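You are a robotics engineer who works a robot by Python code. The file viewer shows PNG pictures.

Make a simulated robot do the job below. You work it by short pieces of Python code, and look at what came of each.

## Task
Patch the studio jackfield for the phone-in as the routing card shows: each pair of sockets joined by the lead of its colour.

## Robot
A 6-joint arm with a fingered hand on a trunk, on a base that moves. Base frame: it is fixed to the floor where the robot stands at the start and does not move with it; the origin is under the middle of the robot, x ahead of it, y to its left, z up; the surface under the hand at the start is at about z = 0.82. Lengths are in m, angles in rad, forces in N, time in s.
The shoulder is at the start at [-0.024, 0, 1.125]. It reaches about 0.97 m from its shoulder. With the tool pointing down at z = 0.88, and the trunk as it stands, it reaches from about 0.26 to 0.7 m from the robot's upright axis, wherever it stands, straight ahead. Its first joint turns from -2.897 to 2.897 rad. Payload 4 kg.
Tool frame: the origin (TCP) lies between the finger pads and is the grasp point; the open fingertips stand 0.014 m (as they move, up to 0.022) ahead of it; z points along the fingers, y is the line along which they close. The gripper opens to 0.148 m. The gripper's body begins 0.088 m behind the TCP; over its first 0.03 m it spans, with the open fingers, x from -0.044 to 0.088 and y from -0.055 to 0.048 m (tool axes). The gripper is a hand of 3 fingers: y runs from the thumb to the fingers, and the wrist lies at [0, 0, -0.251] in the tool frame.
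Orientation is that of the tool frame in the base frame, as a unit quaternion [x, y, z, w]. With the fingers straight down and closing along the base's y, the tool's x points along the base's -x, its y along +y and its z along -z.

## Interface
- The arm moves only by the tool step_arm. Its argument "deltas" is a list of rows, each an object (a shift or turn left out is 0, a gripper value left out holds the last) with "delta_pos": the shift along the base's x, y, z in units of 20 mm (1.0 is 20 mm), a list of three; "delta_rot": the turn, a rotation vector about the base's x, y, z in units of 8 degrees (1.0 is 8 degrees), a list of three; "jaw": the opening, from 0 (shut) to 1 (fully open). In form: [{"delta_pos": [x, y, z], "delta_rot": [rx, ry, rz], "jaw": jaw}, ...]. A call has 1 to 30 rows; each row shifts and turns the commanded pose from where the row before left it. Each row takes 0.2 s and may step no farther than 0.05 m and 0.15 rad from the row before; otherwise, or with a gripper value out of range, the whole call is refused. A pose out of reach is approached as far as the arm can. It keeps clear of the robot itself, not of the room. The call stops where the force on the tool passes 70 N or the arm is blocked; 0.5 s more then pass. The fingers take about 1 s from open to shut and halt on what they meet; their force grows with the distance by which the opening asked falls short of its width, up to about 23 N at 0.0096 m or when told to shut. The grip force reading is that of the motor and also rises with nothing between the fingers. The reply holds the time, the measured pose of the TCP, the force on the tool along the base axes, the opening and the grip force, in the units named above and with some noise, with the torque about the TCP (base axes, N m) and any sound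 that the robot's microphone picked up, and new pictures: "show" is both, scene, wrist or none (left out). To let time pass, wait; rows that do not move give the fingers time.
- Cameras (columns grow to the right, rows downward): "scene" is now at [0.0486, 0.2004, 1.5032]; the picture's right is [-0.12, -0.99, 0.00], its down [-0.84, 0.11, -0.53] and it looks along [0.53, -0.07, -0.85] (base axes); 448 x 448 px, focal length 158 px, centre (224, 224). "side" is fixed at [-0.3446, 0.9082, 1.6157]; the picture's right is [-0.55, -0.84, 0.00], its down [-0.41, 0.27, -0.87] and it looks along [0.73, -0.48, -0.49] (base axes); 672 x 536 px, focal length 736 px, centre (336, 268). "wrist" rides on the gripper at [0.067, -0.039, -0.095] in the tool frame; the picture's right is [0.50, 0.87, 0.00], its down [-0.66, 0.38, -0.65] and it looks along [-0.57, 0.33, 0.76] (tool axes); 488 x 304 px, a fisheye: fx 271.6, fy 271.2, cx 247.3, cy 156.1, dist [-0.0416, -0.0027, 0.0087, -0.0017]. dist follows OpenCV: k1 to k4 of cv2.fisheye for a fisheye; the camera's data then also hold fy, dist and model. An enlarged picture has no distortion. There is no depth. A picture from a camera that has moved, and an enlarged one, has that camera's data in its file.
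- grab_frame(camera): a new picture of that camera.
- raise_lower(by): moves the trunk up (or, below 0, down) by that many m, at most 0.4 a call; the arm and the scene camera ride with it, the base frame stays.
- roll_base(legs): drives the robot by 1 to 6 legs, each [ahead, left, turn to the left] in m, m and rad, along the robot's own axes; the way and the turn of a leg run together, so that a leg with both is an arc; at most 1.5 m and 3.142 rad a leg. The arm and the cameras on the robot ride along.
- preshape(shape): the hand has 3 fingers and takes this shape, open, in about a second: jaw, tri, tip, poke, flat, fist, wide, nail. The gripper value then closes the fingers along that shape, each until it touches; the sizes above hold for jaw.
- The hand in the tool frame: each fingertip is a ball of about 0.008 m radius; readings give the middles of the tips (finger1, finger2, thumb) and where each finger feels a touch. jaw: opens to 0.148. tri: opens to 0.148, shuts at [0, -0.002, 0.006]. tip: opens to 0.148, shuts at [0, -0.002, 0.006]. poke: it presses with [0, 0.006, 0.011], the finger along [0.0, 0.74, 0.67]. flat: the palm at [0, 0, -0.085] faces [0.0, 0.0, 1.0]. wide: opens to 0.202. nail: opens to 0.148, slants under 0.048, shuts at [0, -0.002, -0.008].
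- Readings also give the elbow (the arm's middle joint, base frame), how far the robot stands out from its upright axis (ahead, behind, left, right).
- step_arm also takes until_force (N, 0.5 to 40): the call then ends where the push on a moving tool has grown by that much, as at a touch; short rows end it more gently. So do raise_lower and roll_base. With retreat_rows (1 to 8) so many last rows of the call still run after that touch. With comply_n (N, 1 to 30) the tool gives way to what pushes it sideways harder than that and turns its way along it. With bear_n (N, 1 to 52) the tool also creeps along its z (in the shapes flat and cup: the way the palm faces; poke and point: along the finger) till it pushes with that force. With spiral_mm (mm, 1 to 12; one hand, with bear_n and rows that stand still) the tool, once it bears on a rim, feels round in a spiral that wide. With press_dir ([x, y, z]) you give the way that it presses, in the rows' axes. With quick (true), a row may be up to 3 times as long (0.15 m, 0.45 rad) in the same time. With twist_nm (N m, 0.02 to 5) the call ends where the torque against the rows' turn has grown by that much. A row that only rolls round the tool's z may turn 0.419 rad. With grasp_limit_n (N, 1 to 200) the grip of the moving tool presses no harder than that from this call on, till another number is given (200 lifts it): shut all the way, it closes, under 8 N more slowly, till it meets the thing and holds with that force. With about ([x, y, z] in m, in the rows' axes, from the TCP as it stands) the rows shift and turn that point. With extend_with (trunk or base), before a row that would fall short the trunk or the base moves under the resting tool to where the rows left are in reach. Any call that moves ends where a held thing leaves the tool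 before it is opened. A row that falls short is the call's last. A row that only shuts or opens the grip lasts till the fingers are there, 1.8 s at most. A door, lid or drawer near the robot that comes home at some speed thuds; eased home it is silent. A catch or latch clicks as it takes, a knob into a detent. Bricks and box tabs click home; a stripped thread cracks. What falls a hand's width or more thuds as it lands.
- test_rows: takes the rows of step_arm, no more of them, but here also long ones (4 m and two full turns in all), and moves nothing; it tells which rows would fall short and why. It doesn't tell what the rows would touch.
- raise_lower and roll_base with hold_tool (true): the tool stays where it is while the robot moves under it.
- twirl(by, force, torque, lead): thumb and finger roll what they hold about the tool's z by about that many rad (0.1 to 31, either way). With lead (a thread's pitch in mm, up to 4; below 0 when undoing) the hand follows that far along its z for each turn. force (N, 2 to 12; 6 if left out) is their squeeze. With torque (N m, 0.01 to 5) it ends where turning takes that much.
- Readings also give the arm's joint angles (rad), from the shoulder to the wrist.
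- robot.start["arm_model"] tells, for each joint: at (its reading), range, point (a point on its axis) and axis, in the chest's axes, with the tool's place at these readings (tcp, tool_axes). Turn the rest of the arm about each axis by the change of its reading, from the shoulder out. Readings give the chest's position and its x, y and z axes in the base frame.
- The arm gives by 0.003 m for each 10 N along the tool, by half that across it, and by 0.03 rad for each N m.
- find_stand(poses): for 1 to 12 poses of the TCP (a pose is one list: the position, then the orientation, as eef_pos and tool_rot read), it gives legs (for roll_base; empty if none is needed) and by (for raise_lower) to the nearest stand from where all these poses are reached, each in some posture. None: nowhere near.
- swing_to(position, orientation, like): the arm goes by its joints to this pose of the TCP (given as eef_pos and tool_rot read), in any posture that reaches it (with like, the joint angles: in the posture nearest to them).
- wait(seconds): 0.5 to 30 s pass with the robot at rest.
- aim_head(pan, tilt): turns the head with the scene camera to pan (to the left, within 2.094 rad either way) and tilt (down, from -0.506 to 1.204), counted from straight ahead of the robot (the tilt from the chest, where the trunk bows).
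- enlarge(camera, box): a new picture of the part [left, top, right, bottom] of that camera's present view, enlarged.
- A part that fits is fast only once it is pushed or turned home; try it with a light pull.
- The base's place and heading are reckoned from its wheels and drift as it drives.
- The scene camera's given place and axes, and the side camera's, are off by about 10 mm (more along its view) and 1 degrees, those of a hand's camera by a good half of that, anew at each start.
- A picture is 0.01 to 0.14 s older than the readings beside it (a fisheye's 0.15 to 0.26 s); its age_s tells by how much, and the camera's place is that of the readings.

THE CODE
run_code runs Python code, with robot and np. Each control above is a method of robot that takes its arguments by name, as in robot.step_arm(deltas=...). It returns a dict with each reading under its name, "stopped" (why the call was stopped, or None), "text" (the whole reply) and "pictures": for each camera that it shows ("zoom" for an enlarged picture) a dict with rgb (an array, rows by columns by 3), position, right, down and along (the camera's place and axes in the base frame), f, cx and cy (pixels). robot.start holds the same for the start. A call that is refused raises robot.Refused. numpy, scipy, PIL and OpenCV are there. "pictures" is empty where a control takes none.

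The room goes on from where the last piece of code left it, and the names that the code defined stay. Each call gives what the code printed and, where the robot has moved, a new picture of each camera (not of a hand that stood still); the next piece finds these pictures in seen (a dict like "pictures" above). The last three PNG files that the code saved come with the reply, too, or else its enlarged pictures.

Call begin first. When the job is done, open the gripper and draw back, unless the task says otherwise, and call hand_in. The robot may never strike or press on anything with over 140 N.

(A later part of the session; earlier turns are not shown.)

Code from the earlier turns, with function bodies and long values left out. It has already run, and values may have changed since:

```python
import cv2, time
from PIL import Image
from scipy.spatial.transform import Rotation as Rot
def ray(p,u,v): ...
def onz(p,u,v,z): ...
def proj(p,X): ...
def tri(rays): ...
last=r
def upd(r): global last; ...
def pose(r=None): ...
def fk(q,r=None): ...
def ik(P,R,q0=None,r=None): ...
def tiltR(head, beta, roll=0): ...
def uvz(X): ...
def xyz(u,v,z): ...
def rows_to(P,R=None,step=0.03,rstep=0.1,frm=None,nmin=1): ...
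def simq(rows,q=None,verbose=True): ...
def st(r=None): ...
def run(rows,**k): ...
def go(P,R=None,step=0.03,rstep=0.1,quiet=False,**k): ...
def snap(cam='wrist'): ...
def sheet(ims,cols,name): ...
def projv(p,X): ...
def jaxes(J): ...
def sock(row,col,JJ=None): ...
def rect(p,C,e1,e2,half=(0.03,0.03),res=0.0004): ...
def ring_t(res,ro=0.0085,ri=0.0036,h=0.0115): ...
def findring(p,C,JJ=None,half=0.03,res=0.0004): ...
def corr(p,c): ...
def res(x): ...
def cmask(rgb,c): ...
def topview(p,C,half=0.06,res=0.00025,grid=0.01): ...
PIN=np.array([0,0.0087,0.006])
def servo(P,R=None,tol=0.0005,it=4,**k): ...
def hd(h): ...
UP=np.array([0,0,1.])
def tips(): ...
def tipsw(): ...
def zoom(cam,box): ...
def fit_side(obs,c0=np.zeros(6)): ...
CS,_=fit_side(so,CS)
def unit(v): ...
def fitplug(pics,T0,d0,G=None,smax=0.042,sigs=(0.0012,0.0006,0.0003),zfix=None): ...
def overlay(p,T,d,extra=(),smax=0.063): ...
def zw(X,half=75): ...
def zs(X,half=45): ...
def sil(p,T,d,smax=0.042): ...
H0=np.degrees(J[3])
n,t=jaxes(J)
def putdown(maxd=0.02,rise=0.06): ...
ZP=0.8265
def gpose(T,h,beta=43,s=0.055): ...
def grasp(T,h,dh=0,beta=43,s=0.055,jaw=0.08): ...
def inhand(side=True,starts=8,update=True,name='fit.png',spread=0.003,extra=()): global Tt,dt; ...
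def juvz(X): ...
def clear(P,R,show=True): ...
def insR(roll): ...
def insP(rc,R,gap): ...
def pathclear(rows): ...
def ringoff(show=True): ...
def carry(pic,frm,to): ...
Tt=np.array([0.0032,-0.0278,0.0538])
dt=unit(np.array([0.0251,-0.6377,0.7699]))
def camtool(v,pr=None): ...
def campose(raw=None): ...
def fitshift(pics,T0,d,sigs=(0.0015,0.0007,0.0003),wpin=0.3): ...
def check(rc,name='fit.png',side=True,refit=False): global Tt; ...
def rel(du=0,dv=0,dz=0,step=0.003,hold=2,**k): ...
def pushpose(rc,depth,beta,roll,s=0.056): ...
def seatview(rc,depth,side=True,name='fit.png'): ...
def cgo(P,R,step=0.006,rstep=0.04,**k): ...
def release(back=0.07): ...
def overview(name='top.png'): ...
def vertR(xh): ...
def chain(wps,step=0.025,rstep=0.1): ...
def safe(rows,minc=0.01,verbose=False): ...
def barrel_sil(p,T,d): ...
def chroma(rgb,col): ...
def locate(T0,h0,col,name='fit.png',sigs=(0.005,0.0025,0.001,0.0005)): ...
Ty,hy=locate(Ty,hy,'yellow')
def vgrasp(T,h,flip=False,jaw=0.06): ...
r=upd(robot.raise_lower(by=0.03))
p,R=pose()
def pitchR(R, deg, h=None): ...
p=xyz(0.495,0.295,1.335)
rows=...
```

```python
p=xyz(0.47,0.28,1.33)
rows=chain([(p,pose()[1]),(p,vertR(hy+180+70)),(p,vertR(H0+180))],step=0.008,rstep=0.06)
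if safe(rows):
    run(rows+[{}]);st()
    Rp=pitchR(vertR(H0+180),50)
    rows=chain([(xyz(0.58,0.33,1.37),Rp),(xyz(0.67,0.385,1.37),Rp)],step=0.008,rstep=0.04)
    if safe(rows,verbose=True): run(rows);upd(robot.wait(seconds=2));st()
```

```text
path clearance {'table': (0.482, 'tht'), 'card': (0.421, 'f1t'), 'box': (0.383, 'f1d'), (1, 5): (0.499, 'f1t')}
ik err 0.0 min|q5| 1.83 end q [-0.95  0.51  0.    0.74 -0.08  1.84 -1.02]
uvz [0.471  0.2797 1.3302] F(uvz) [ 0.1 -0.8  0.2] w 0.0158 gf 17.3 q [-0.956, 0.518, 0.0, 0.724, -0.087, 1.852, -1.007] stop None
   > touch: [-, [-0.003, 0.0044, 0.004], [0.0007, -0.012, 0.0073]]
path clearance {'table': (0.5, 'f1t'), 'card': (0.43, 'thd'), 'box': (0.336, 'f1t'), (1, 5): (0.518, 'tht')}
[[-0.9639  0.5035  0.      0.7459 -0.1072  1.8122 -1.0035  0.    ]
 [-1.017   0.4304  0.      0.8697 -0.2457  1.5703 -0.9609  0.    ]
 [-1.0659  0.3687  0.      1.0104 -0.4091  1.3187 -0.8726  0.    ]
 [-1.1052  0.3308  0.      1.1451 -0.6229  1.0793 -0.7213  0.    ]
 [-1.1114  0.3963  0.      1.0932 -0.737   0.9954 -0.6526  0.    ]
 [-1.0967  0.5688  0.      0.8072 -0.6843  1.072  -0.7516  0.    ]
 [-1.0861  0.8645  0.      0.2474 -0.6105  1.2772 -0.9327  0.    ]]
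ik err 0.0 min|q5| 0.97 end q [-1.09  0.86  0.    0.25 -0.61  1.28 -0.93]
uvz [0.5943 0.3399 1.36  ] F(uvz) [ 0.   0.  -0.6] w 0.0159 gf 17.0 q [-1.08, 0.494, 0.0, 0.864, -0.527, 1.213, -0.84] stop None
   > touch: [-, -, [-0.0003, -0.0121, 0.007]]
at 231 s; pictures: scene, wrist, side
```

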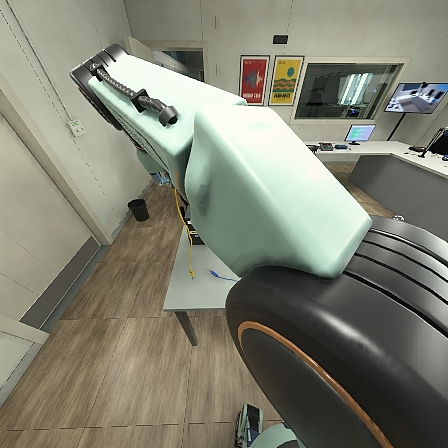

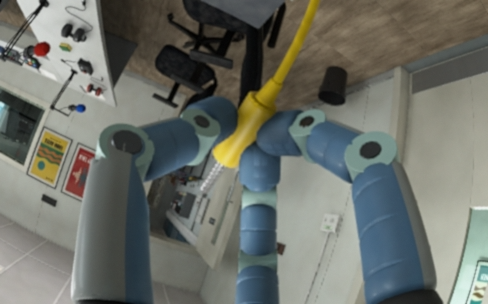

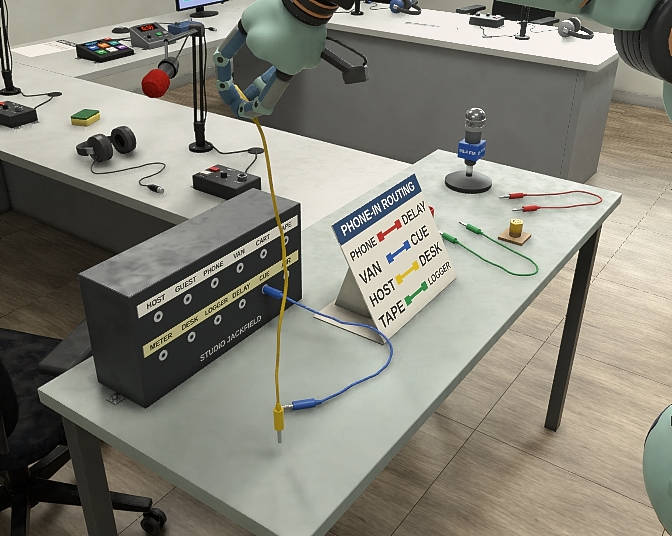

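```python
rows=rows_to(xyz(0.66,0.38,1.36),Rp,step=0.008)
print(robot.test_rows(deltas=rows)['text']);print(last['text'])
def run(rows,**k):
    for i in range(0,len(rows),30):
        r=upd(robot.step_arm(deltas=rows[i:i+30],**k))
        if r['stopped']: print('STOPPED',r['stopped'][:90]);break
        if 'short' in r['text']: print('SHORT',[l for l in r['text'].split('\n') if 'short' in l]);break
    return r
```

```text
every row is in reach
fingertips at the last pose, as now bent (base frame): [[0.47, 0.602, 1.355], [0.476, 0.604, 1.363], [0.485, 0.582, 1.357]]
clock: 231.4
eef_pos: [0.4279, 0.5344, 1.36]
tool_rot: [-0.177, 0.925, 0.062, 0.33]
force: [0.1, 0.3, -1.0]
mean force: [0.0, 0.05, -0.64]
wrist_torque: [0.03, -0.02, 0.0]
width: 0.0159
grip_force: 17.0
shape: tri
fingertips: [[0.0063, 0.0072, 0.0025], [-0.0048, 0.0068, 0.0017], [-0.0003, -0.0164, 0.0064]]
touch: [-, -, [-0.0003, -0.0121, 0.007]]
joint angles: [-1.08, 0.494, 0.0, 0.864, -0.527, 1.213, -0.84]
elbow: [0.1138, 0.1848, 1.4577]
trunk travel left (down, up): [-0.305, 0.012]
robot x, y, heading: [0.0009, -0.0042, -0.0]
stands out: [0.45, 0.26, 0.574, 0.26]
chest position: [-0.0429, 0.0006, 1.1598]
chest axes: [[0.9958, 0.0, -0.0915], [0.0, 1.0, 0.0], [0.0915, 0.0, 0.9958]]
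head pan, tilt: [0.349, 0.723]
at 231 s; pictures: scene, wrist, side
```

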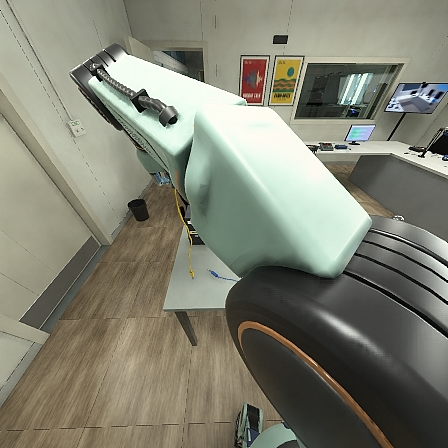

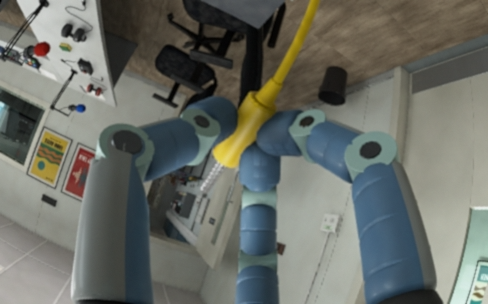

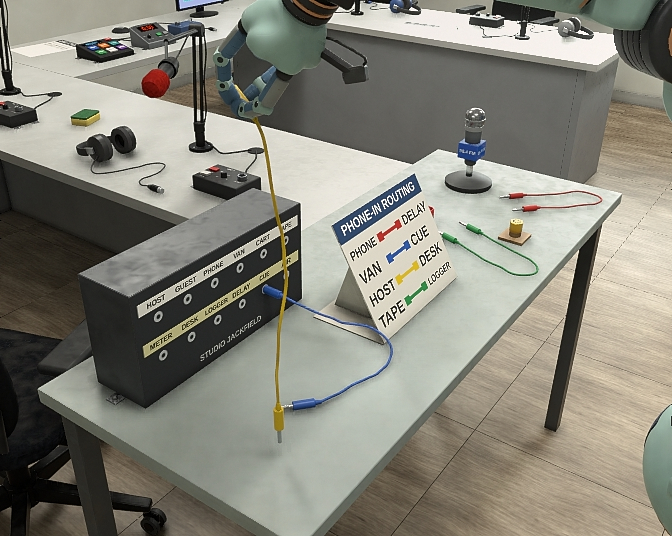

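```python
rows=rows_to(xyz(0.675,0.385,1.35),Rp,step=0.006)
if safe(rows):
    run(rows);st();upd(robot.wait(seconds=2))
    run(rows_to(xyz(0.675,0.385,1.325),Rp,step=0.005)+[{}]);st()
robot.enlarge(camera='side',box=[130,300,400,500]);
```

```text
path clearance {'table': (0.506, 'f1d'), 'card': (0.439, 'thd'), 'box': (0.315, 'f1t'), (1, 5): (0.519, 'tht')}
ik err 0.0 min|q5| 1.15 end q [-1.08  0.78  0.    0.48 -0.64  1.15 -0.85]
uvz [0.6764 0.3848 1.3518] F(uvz) [ 0.4  0.2 -0.3] w 0.0159 gf 16.9 q [-1.077, 0.813, 0.0, 0.405, -0.62, 1.19, -0.885] stop None
   > touch: [-, -, [-0.0002, -0.0119, 0.0072]]
uvz [0.6749 0.3862 1.3239] F(uvz) [-0.6  1.1 -1. ] w 0.0159 gf 17.4 q [-1.075, 0.724, 0.0, 0.663, -0.672, 1.049, -0.764] stop None
   > touch: [-, -, [0.0008, -0.0119, 0.0066]]
at 239 s; pictures: scene, wrist, side, 314_zoom.png
```

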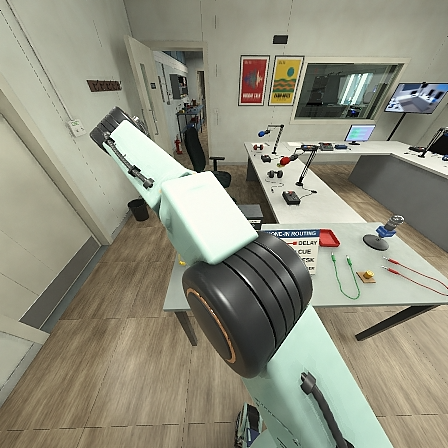

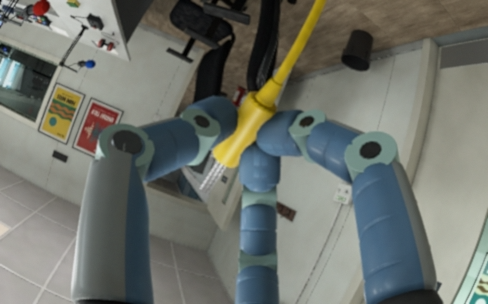

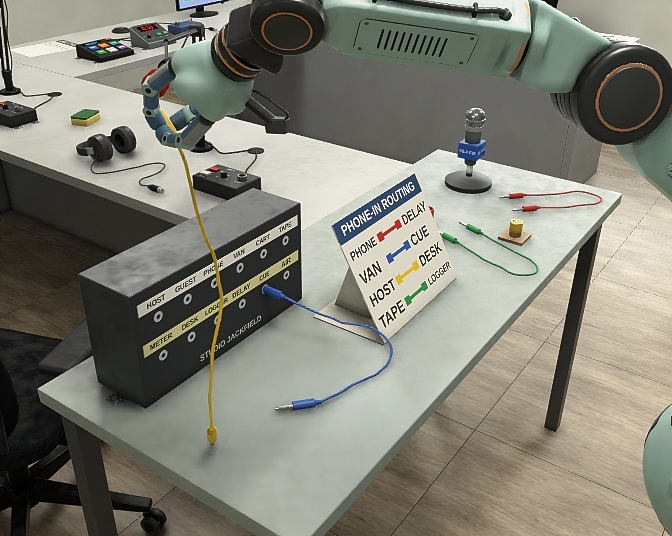

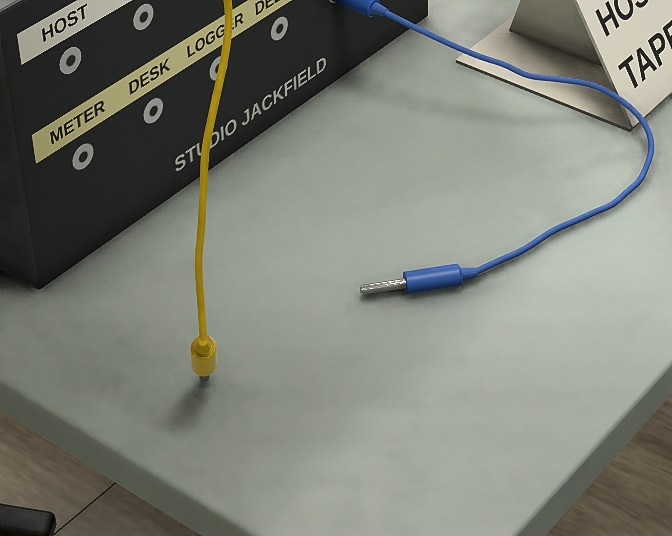

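```python
rows=chain([(xyz(0.63,0.36,1.28),pitchR(vertR(H0+180),42)),(xyz(0.59,0.345,1.17),pitchR(vertR(H0+180),15))],step=0.008,rstep=0.04)
if safe(rows): run(rows+[{}]);st()
```

```text
path clearance {'table': (0.335, 'f1t'), 'card': (0.329, 'thk'), 'box': (0.224, 'f2t'), (1, 5): (0.374, 'thd')}
ik err 0.0 min|q5| 0.99 end q [-0.97  0.72  0.    0.87 -0.23  1.28 -0.94]
uvz [0.5901 0.3457 1.1716] F(uvz) [-0.1 -0.2 -0.3] w 0.0159 gf 17.3 q [-0.976, 0.716, 0.0, 0.871, -0.232, 1.281, -0.935] stop None
   > touch: [-, -, [-0.0001, -0.0115, 0.0072]]
at 244 s; pictures: scene, wrist, side
```

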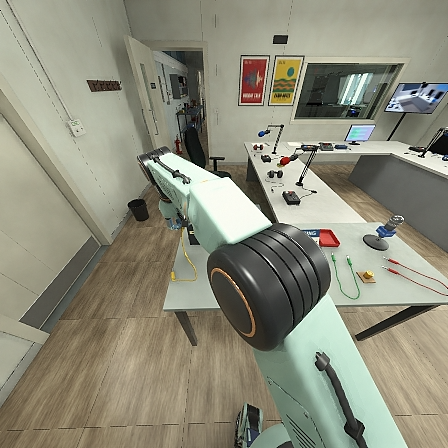

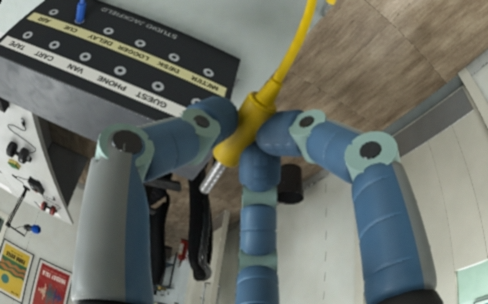

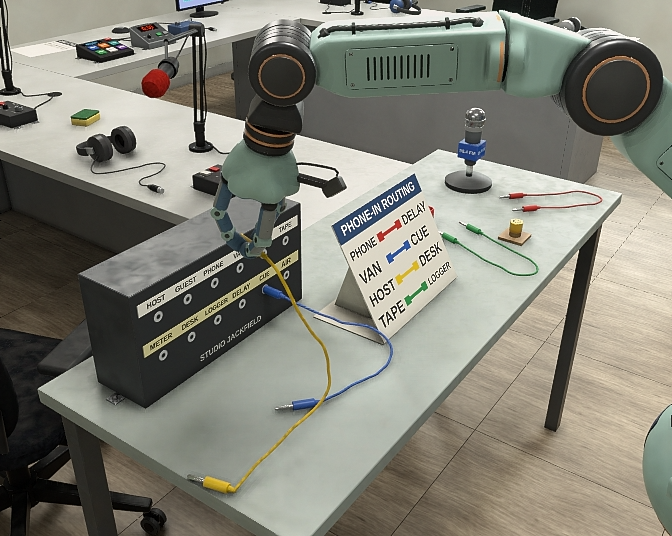

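```python
rows=chain([(xyz(0.60,0.32,1.05),vertR(H0+180)),(xyz(0.62,0.31,0.95),vertR(H0+180))],step=0.008,rstep=0.04)
if safe(rows): run(rows+[{}]);st()
print(ik(xyz(0.64,0.31,0.835),vertR(H0+180)))
```

```text
path clearance {'table': (0.118, 'tht'), 'card': (0.226, 'thk'), 'box': (0.117, 'f2k'), (1, 5): (0.207, 'thk')}
ik err 0.0 min|q5| 1.27 end q [-0.83  1.11  0.    0.7  -0.07  1.27 -1.1 ]
uvz [0.6194 0.3081 0.9494] F(uvz) [-0.1 -0.3  0.3] w 0.0159 gf 17.3 q [-0.831, 1.1, 0.0, 0.726, -0.072, 1.251, -1.1] stop None
   > touch: [-, -, [0.0, -0.0126, 0.0065]]
(array([-0.8088,  1.458 ,  0.    ,  0.3095, -0.0686,  1.3113, -1.1226]), np.float64(1.2812092896064933e-09))
at 251 s; pictures: scene, wrist, side
```

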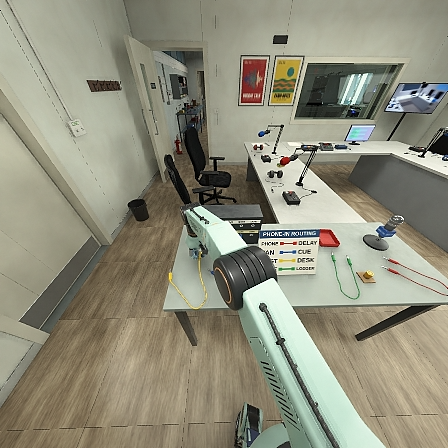

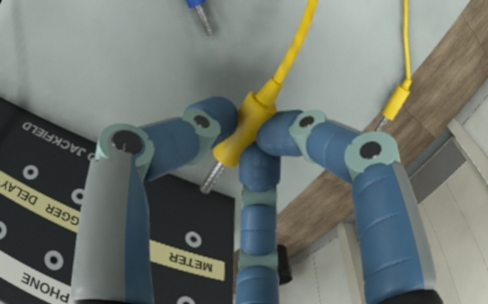

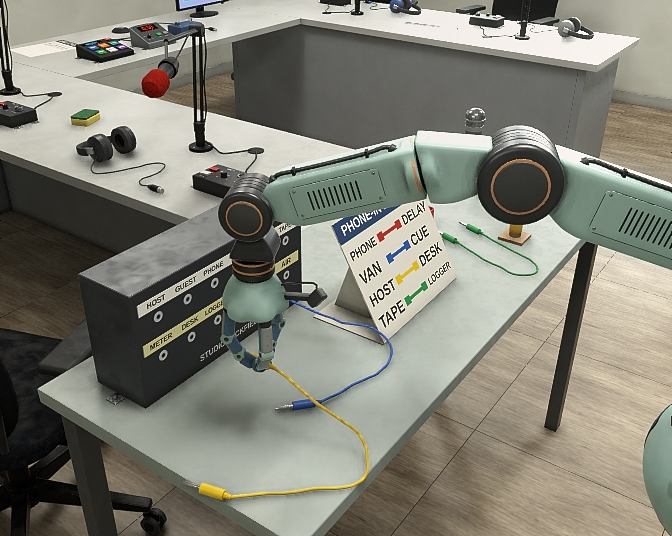

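```python
Rv=vertR(H0+180)
rows=chain([(xyz(0.61,0.29,1.10),pitchR(Rv,15)),(xyz(0.66,0.30,1.25),pitchR(Rv,40)),(xyz(0.71,0.325,1.35),Rp)],step=0.009,rstep=0.04)
if safe(rows):
    run(rows);st();upd(robot.wait(seconds=4))
```

```text
path clearance {'table': (0.126, 'f1t'), 'card': (0.225, 'thk'), 'box': (0.119, 'f2k'), (1, 5): (0.209, 'thk')}
ik err 0.0 min|q5| 0.89 end q [-0.96  0.73  0.    0.56 -0.57  1.07 -0.93]
uvz [0.7106 0.3225 1.3509] F(uvz) [-1.2 -0.3 -1.6] w 0.0159 gf 17.4 q [-0.963, 0.74, 0.0, 0.534, -0.564, 1.084, -0.939] stop None
   > touch: [-, -, [0.0, -0.0122, 0.0068]]
at 266 s; pictures: scene, wrist, side
```

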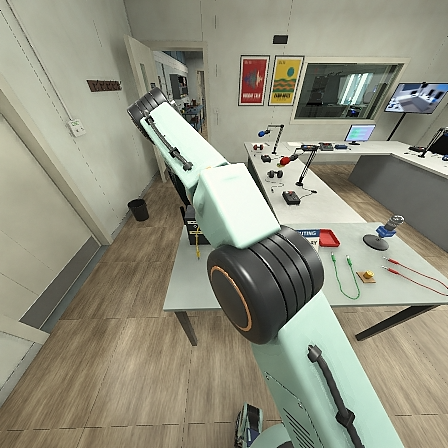

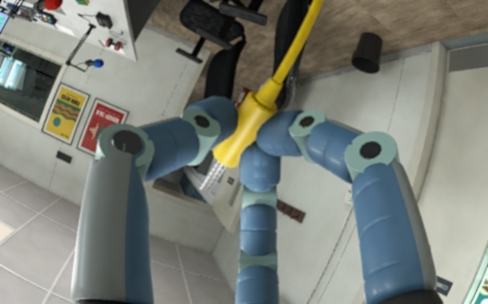

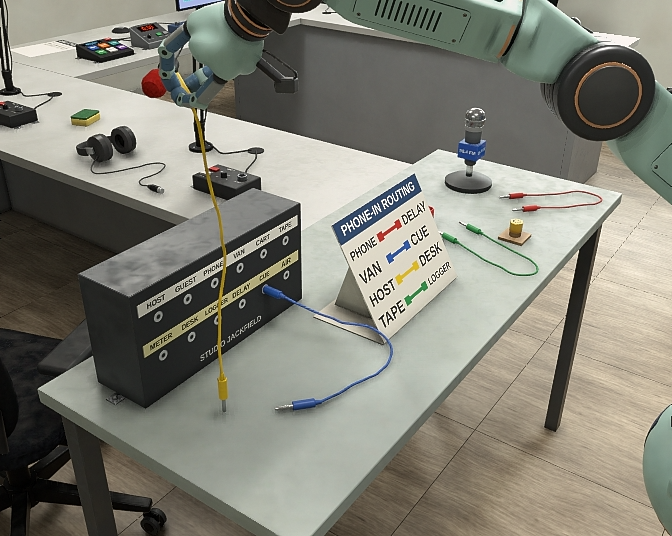

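```python
rows=chain([(xyz(0.71,0.323,1.338),Rp),(xyz(0.64,0.33,1.29),pitchR(Rv,45)),(xyz(0.575,0.31,1.18),pitchR(Rv,15))],step=0.007,rstep=0.04)
if safe(rows): run(rows+[{}]);st()
```

```text
path clearance {'table': (0.345, 'f1t'), 'card': (0.313, 'thd'), 'box': (0.242, 'f2t'), (1, 5): (0.368, 'tht')}
ik err 0.0 min|q5| 0.91 end q [-0.94  0.59  0.    1.06 -0.22  1.22 -0.96]
uvz [0.5764 0.311  1.1787] F(uvz) [-0.4  0.1  0.2] w 0.0159 gf 17.1 q [-0.941, 0.604, 0.0, 1.045, -0.225, 1.223, -0.96] stop None
   > touch: [-, -, [0.0008, -0.012, 0.0056]]
at 274 s; pictures: scene, wrist, side
```

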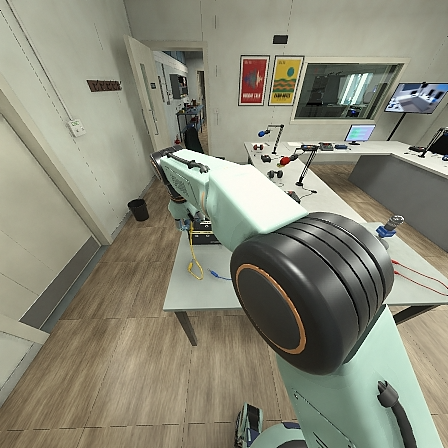

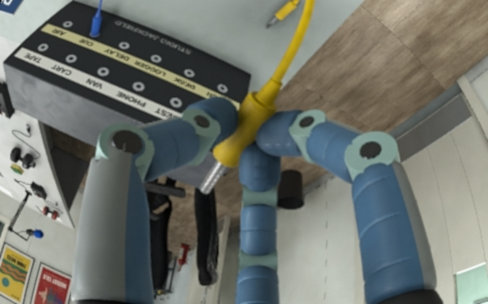

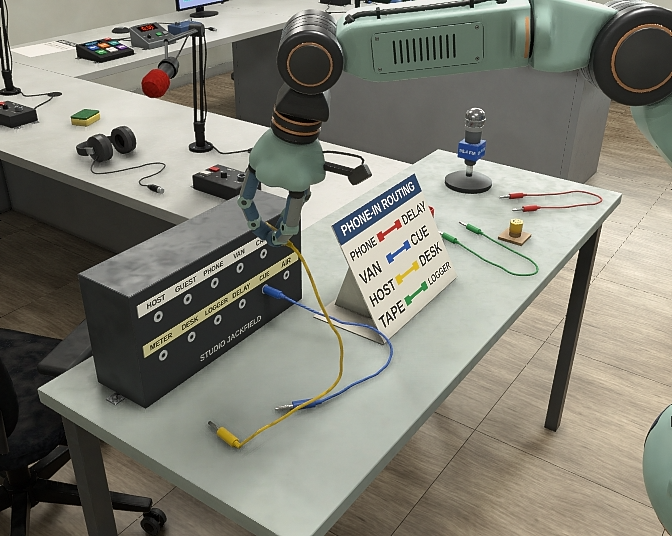

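```python
rows=chain([(xyz(0.53,0.25,1.04),vertR(H0+180-30)),(xyz(0.49,0.13,0.92),vertR(H0+180-65)),(xyz(0.485,0.08,0.86),vertR(H0+180-78))],step=0.008,rstep=0.04)
if safe(rows): run(rows+[{}]);st()
```

```text
path clearance {'table': (0.028, 'f1t'), 'card': (0.074, 'f2k'), 'box': (0.204, 'f2k'), (1, 5): (0.187, 'f2k')}
ik err 0.0 min|q5| 0.53 end q [-0.52  0.72  0.    1.81 -0.09  0.53  0.01]
uvz [0.486  0.0812 0.8614] F(uvz) [ 0.2  0.1 -0.5] w 0.0159 gf 17.5 q [-0.527, 0.719, 0.0, 1.813, -0.089, 0.527, 0.016] stop None
   > touch: [-, -, [-0.0004, -0.0125, 0.0061]]
at 286 s; pictures: scene, wrist, side
```

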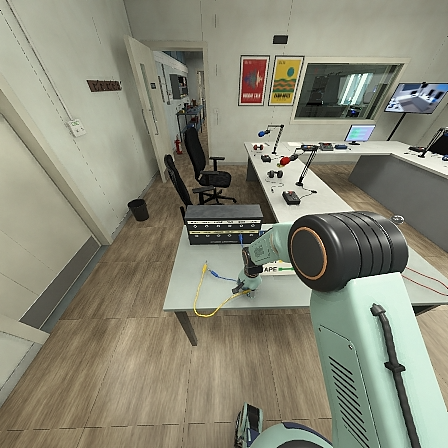

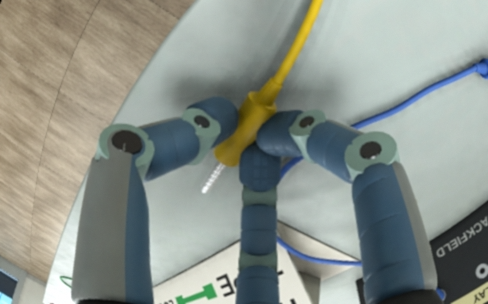

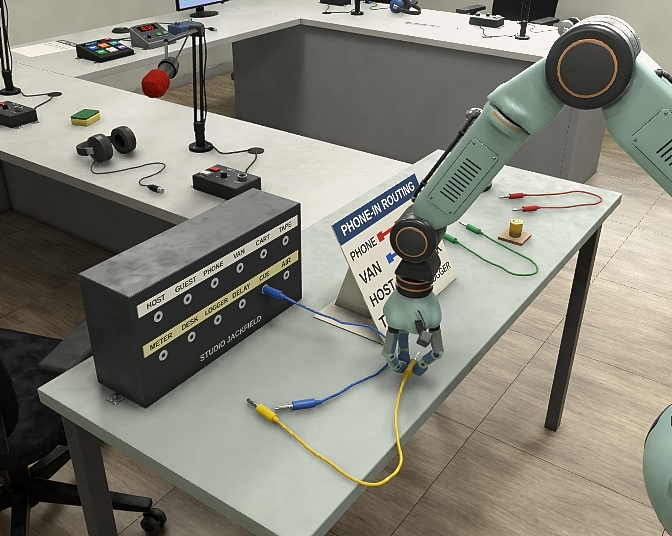

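```python
run(rows_to(xyz(0.49,0.05,0.848),vertR(H0+180-80),step=0.008))
putdown(maxd=0.02,rise=0.10)
def overview(name='over.png'):
    b=corr(zoom('side',[30,230,470,536]),CS)
    im=rect(b,xyz(0.61,0.17,0.825),-t,-n,(0.32,0.22),0.0006).copy()
    for k in np.arange(0.40,0.83,0.05):
        y=int((0.61+0.22-k)/0.0006);cv2.putText(im,'%.2f'%k,(2,y+4),0,0.4,(255,0,0),1)
        for m in np.arange(-0.1,0.49,0.05):
            x=int((0.17+0.32-m)/0.0006);cv2.circle(im,(x,y),1,(255,0,0),-1)
    for m in np.arange(-0.1,0.49,0.05):
        x=int((0.17+0.32-m)/0.0006);cv2.putText(im,'%.2f'%m,(x-14,im.shape[0]-4),0,0.4,(255,0,0),1)
    Image.fromarray(im).save(name)
overview()
```

```text
STOPPED stopped in row 9: the force on the tool changed by as much as was asked; the commanded pos
uvz [0.4896 0.0501 0.8363] F(uvz) [0.  0.1 0.6] w 0.0159 gf 16.9 q [-0.463, 0.775, 0.0, 1.796, -0.091, 0.49, -0.012] stop stopped in row 9: the force on the tool changed by as much as was asked; the commanded pose now lies on the row's line, as far along as the tool got
   > touch: [-, -, [0.0002, -0.0128, 0.007]]
   > stopped in row 9: the force on the tool changed by as much as was asked; the commanded pose now lies on the row's line, as far along as the tool got
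uvz [0.4889 0.0511 0.9353] F(uvz) [-1.2  0.   0. ] w 0.0375 gf 0.0 q [-0.473, 0.569, 0.0, 1.815, -0.07, 0.675, -0.026] stop None
at 293 s; pictures: scene, wrist, side, over.png
```

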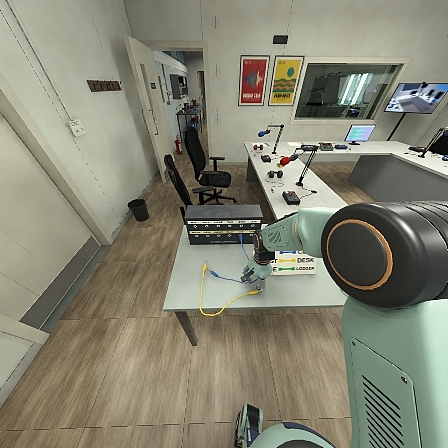

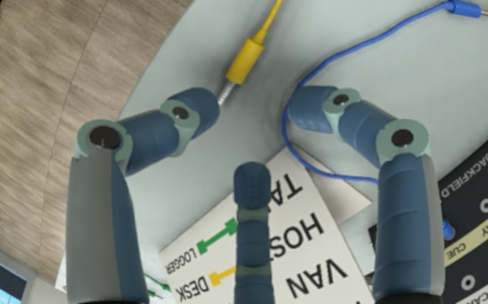

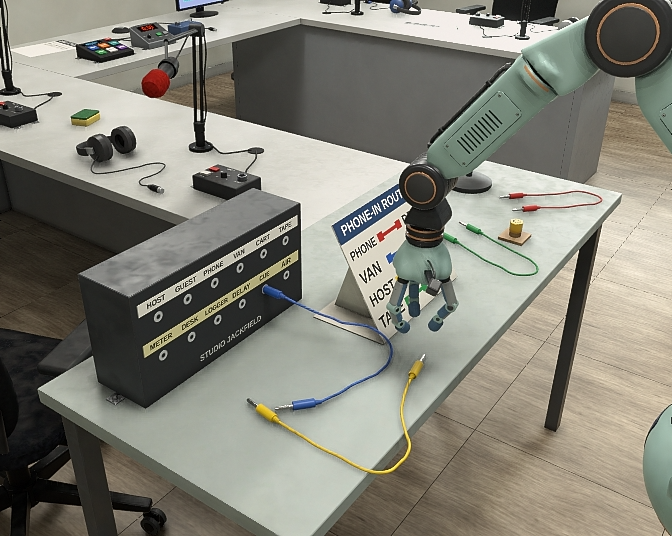

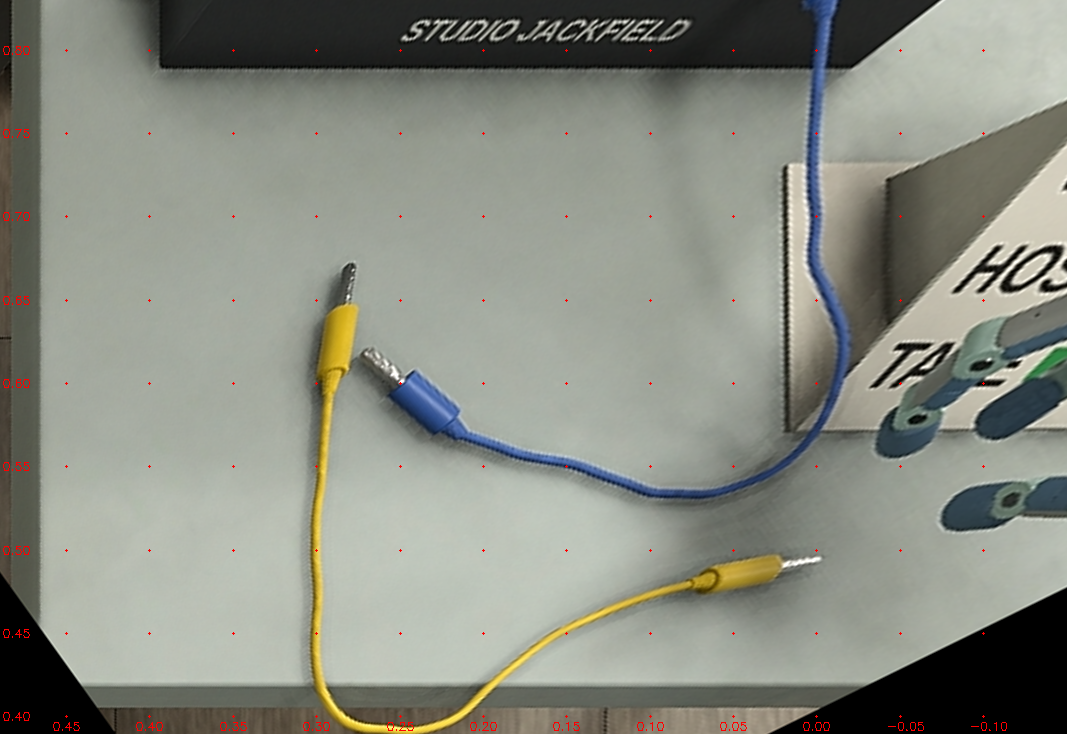

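```python
hb=H0+42;Tb=xyz(0.587,0.234,ZP)+0.048*hd(hb)
rows=chain([(xyz(0.54,0.16,0.95),vertR(H0+160)),(xyz(0.587,0.234,0.885),vertR(hb+180))],step=0.02)
if safe(rows):
    run(rows+[{}]);st();Tb,hb=locate(Tb,hb,'blue')
```

```text
path clearance {'table': (0.053, 'tht'), 'card': (0.094, 'f2k'), 'box': (0.155, 'palm'), (1, 5): (0.139, 'thk')}
ik err 0.0 min|q5| 0.69 end q [-0.74  0.97  0.    1.18 -0.08  0.93 -1.89]
uvz [0.5882 0.2334 0.8842] F(uvz) [-0.  -0.9 -0.4] w 0.0375 gf 0.0 q [-0.74, 0.979, 0.0, 1.168, -0.079, 0.927, -1.894] stop None
plug tip uvz [0.6197 0.2744 0.8265] rel heading 49.8 cost -0.67
at 298 s; pictures: scene, wrist, side, fit.png
```

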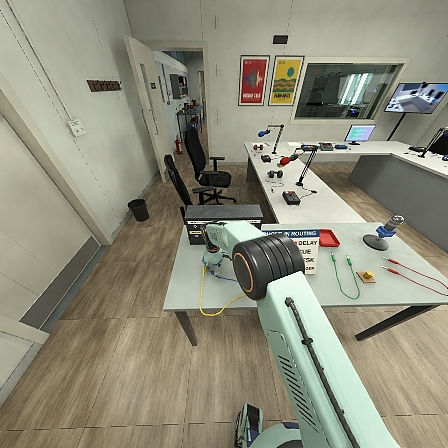

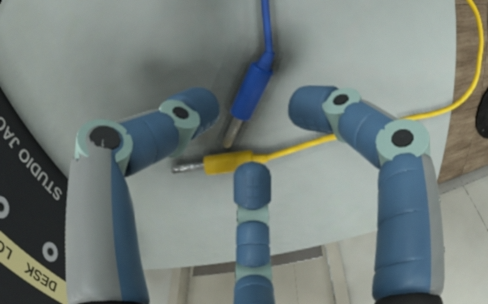

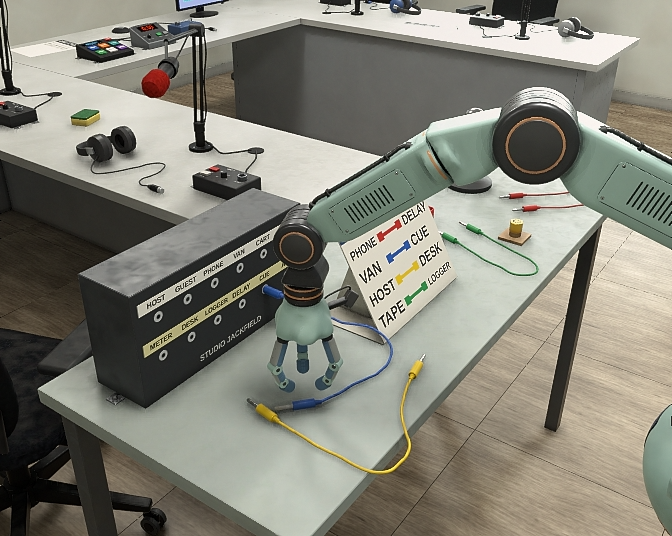

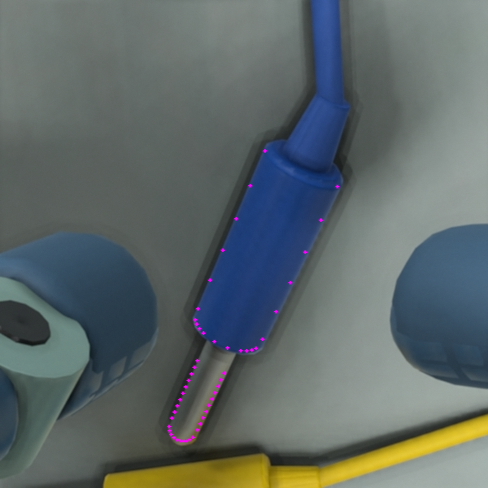

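```python
if vgrasp(Tb,hb):
    rel(dz=0.014,step=0.004);st()
    rows=chain([(xyz(0.59,0.20,0.85),vertR(H0+180+35)),(xyz(0.635,0.165,0.85),vertR(H0+180+5))],step=0.008,rstep=0.05)
    if safe(rows):
        run(rows);putdown(maxd=0.022,rise=0.10)
overview()
```

```text
lateral err mm [0.6171 2.0258 0.    ]
STOPPED stopped in row 9: the force on the tool changed by as much as was asked; the commanded pos
uvz [0.5846 0.2405 0.8353] F(uvz) [0.4 0.3 0.1] w 0.0398 gf 0.1 q [-0.749, 1.065, 0.0, 1.148, -0.084, 0.864, -2.014] stop stopped in row 9: the force on the tool changed by as much as was asked; the commanded pose now lies on the row's line, as far along as the tool got
   > stopped in row 9: the force on the tool changed by as much as was asked; the commanded pose now lies on the row's line, as far along as the tool got
[[0.5584 0.2315 0.8297]
 [0.5899 0.2675 0.829 ]
 [0.6054 0.2232 0.8293]]
uvz [0.5845 0.2404 0.8362] F(uvz) [-0.1  0.1  0.2] w 0.0217 gf 23.0 q [-0.749, 1.065, 0.0, 1.148, -0.084, 0.864, -2.014] stop None
   > touch: [-, -, [-0.0009, -0.0097, 0.0054]]
w 0.0217 gf 23.0 tips [[0.0048, 0.009, 0.0007], [-0.0052, 0.009, 0.0012], [-0.0004, -0.0149, 0.0033]] r [0.0102 0.0104 0.0149]
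uvz [0.584  0.2421 0.8483] F(uvz) [-0.3  0.2 -0. ] w 0.0217 gf 22.8 q [-0.75, 1.042, 0.0, 1.157, -0.082, 0.878, -2.014] stop None
   > touch: [-, -, [-0.0002, -0.01, 0.0053]]
path clearance {'table': (0.017, 'tht'), 'card': (0.077, 'thk'), 'box': (0.104, 'f2k'), (1, 5): (0.075, 'thk')}
ik err 0.0 min|q5| 0.85 end q [-0.62  1.1   0.    1.   -0.06  0.97 -1.38]
STOPPED stopped in row 12: the force on the tool changed by as much as was asked; the commanded po
uvz [0.6353 0.1644 0.8358] F(uvz) [0.1 0.5 1. ] w 0.0217 gf 23.0 q [-0.613, 1.127, 0.0, 0.991, -0.063, 0.944, -1.391] stop stopped in row 12: the force on the tool changed by as much as was asked; the commanded pose now lies on the row's line, as far along as the tool got
   > touch: [-, -, [-0.0002, -0.0102, 0.0049]]
   > stopped in row 12: the force on the tool changed by as much as was asked; the commanded pose now lies on the row's line, as far along as the tool got
uvz [0.6339 0.1635 0.9359] F(uvz) [-0.2 -0.  -0.5] w 0.0366 gf 0.2 q [-0.621, 0.958, 0.0, 1.03, -0.059, 1.075, -1.393] stop None
at 318 s; pictures: scene, wrist, side, over.png
```

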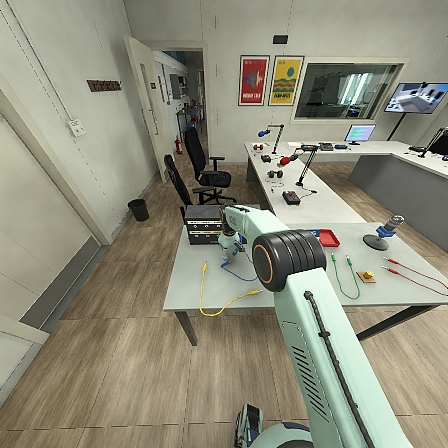

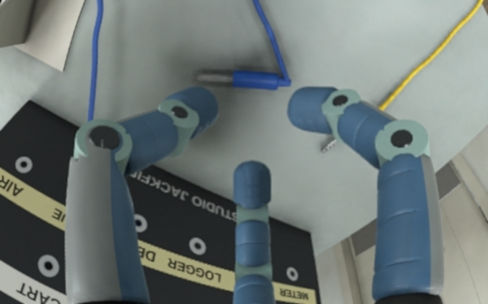

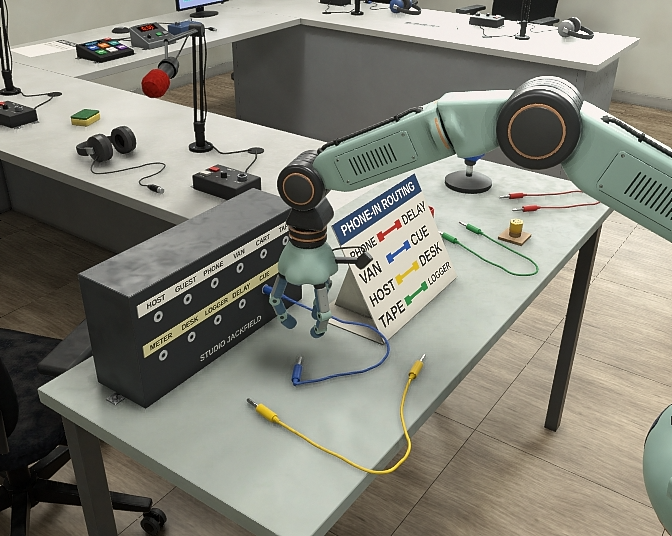

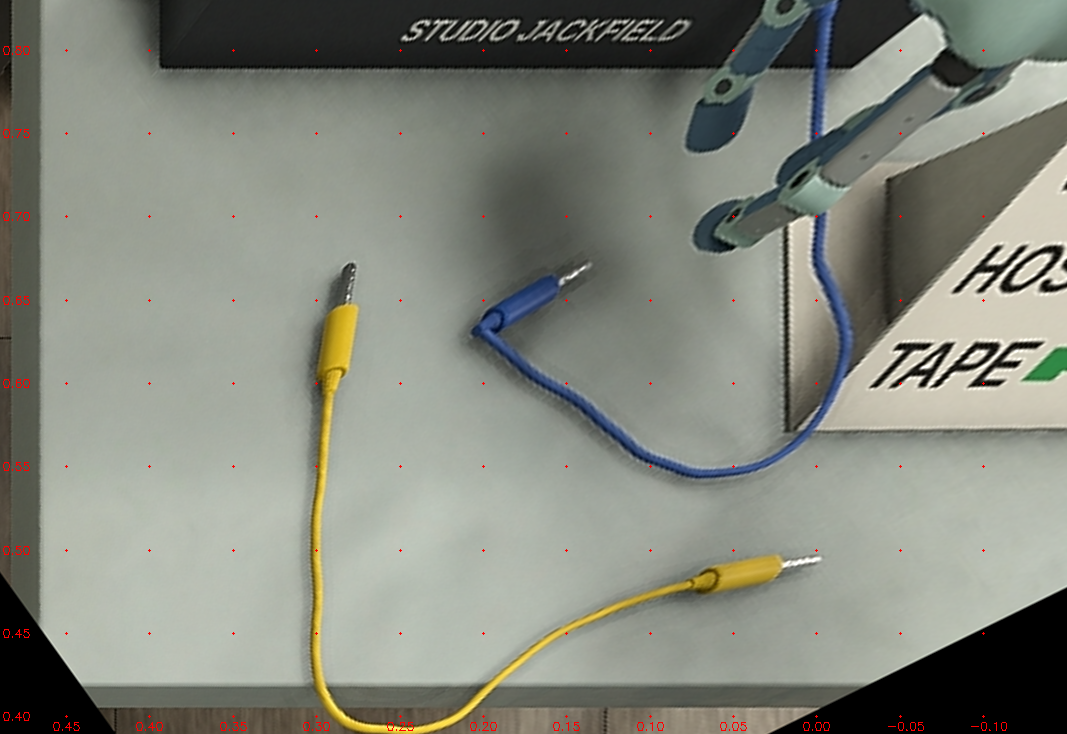

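```python
Ty,hy=xyz(0.672,0.280,ZP),H0-8
Pg,Rg=gpose(Ty,hy)
rows=chain([(xyz(0.60,0.26,0.97),tiltR(hy,65)),(Pg+0.08*UP,Rg),(Pg+0.025*UP,Rg)],step=0.015,rstep=0.08)
if safe(rows,verbose=True):
    run(rows+[{}]);st();Ty,hy=locate(Ty,hy,'yellow')
```

```text
path clearance {'table': (0.028, 'f1t'), 'card': (0.085, 'thk'), 'box': (0.11, 'f2k'), (1, 5): (0.102, 'thd')}
[[-0.637   0.9439  0.      1.0554 -0.086   1.0518 -1.4379  0.    ]
 [-0.7034  0.886   0.      1.1642 -0.2002  0.9508 -1.5971  0.    ]
 [-0.7645  0.8296  0.      1.2769 -0.3195  0.8388 -1.7447  0.    ]
 [-0.818   0.7769  0.      1.3876 -0.4464  0.7206 -1.8817  0.    ]
 [-0.8621  0.7293  0.      1.4915 -0.5827  0.6002 -2.0101  0.    ]
 [-0.9324  0.786   0.      1.6113 -1.3254  0.485  -1.3102  0.    ]
 [-0.9651  0.9218  0.      1.616  -1.806   0.5835 -0.8018  0.    ]
 [-0.9613  0.981   0.      1.5928 -1.8622  0.5909 -0.7381  0.    ]]
ik err 0.0 min|q5| 0.48 end q [-0.96  0.98  0.    1.59 -1.86  0.59 -0.74]
uvz [0.6202 0.2848 0.8649] F(uvz) [-0.5  0.7 -1.2] w 0.0366 gf 0.1 q [-0.96, 0.981, 0.0, 1.595, -1.868, 0.597, -0.726] stop None
plug tip uvz [0.6725 0.2776 0.8265] rel heading -10.2 cost -0.52
at 324 s; pictures: scene, wrist, side, fit.png
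```

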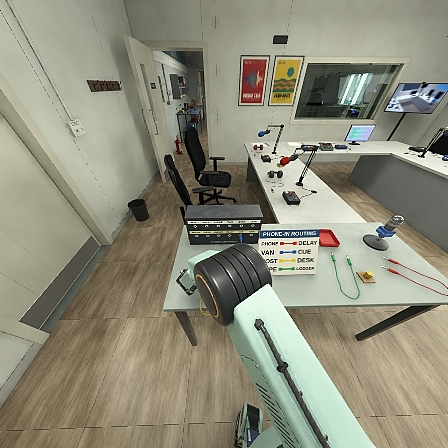

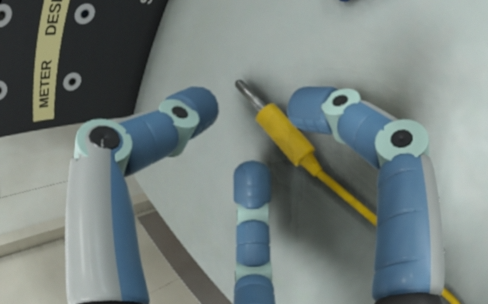

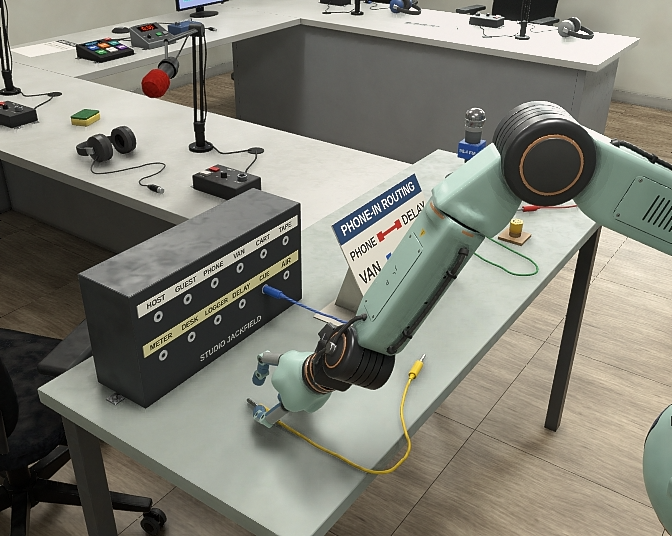

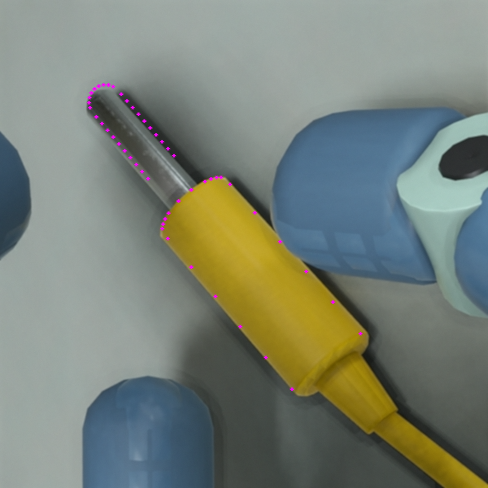

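```python
def st(r=None):
    r=r or last;p,R=pose(r)
    print('uvz',uvz(p),'F',uvz(np.array(r.get('mean force',r['force']))).round(1),'w',r['width'],'gf',r['grip_force'],'q',r['joint angles'])
    known=('clock','eef_pos','tool_rot','force','mean force','wrist_torque','width','grip_force','shape','fingertips','joint angles','elbow','trunk travel','robot x','stands out','chest','head pan','joints allow')
    for l in r['text'].split('\n'):
        if l.strip() and not l.startswith(known): print('   >',l[:130])
def grasp(T,h,dh=0,beta=43,s=0.055,jaw=0.08):
    R=tiltR(h+dh,beta);P=np.array([T[0],T[1],0.828])-s*hd(h)-R.apply(PIN)
    upd(robot.step_arm(deltas=[{'jaw':0.24},{},{}]))
    cgo(P+0.018*UP,R)
    p,_=campose();e=P+0.018*UP-p;e[2]=0
    print('lateral err mm',uvz(e)*1000)
    p,_=pose();run(rows_to(p+0.6*e-0.008*UP,step=0.004),until_force=3)
    if last['stopped']: st();return False
    rel(dz=-0.016,step=0.0015,hold=0,until_force=3);tw=tipsw();print(tw[:,2])
    if tw[:2,2].mean()>0.831: print('stopped high');st();return False
    for j,dz in [(0.19,-0.0016),(0.155,-0.0016),(0.12,-0.0014)]:
        upd(robot.step_arm(deltas=[{'jaw':j,'delta_pos':[0,0,dz/0.02]},{},{}]))
    st()
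    upd(robot.step_arm(deltas=[{'jaw':jaw,'delta_pos':[0,0,-0.03]},{},{},{}]));st();tips();print(tipsw()[:,2])
    rel(dz=0.017,step=0.003);st();tips()
    return True
def inhand(side=True,starts=8,name='fit.png',spread=0.003):
    global Tt,dt
    upd(robot.wait(seconds=0.5));p,R=campose()
    T0=p+R.apply([0.002,-0.030,0.054]);d0=R.apply(unit(np.array([0.02,-0.64,0.77])))
    pics=[zw(T0-0.016*d0,65)]+([zs(T0-0.01*d0,40)] if side else [])
    G=None if side else p+R.apply([0.0005,0.0075,0.006])
    rng=np.random.default_rng(0);best=None
    for k in range(starts):
        T,d,c=fitplug(pics,T0+(rng.normal(size=3)*spread if k else 0),d0,smax=0.038,G=G)
        if best is None or c<best[2]: best=(T,d,c)
    T,d,c=best
    Tt,dt=R.inv().apply(T-p),R.inv().apply(d)
    print('tip tool',Tt,'d tool',dt,'| d uvz',uvz(d),'cost',round(c,2))
    sheet([overlay(q,T,d) for q in pics],2,name)
if grasp(Ty,hy): inhand()
```

```text
lateral err mm [ 2.366  -1.8969  0.    ]
STOPPED stopped in row 7: the force on the tool changed by as much as was asked; the commanded pos
[0.8275 0.8281 0.8559]
uvz [0.6218 0.2896 0.837 ] F [0.  0.4 0.1] w 0.0198 gf 4.7 q [-0.967, 1.051, 0.0, 1.532, -1.834, 0.609, -0.73]
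   > touch: [[0.0075, 0.0046, 0.0047], [-0.0077, 0.0048, 0.0044], -]
uvz [0.6218 0.2897 0.8372] F [ 0.   0.9 -0.2] w 0.0174 gf 18.5 q [-0.967, 1.051, 0.0, 1.532, -1.834, 0.609, -0.73]
   > touch: [[0.0067, 0.0037, 0.0042], [-0.0054, 0.0026, 0.0054], [0.0002, -0.0031, 0.0055]]
   > stopped in row 1: the held thing left the tool; the commanded pose is now the measured one
w 0.0174 gf 18.5 tips [[0.012, 0.004, 0.0032], [-0.0112, 0.0014, 0.0032], [0.0004, -0.0073, 0.0013]] r [0.0126 0.0113 0.0073]
[0.8321 0.834  0.8416]
uvz [0.6225 0.2905 0.8546] F [ 0.  -0.2 -0.4] w 0.018 gf 14.2 q [-0.97, 1.014, 0.0, 1.548, -1.803, 0.606, -0.764]
   > touch: [[0.0067, 0.0039, 0.0037], [-0.0061, 0.0035, 0.0037], [0.0, -0.0021, 0.0047]]
w 0.018 gf 14.2 tips [[0.0124, 0.0028, 0.0022], [-0.0108, 0.0014, 0.0033], [0.0004, -0.0073, 0.0013]] r [0.0127 0.0109 0.0073]
tip tool [-0.0006 -0.0271  0.0515] d tool [-0.0272 -0.6267  0.7788] | d uvz [ 0.9869 -0.1428 -0.0752] cost -3.52
at 335 s; pictures: scene, wrist, side, fit.png
```

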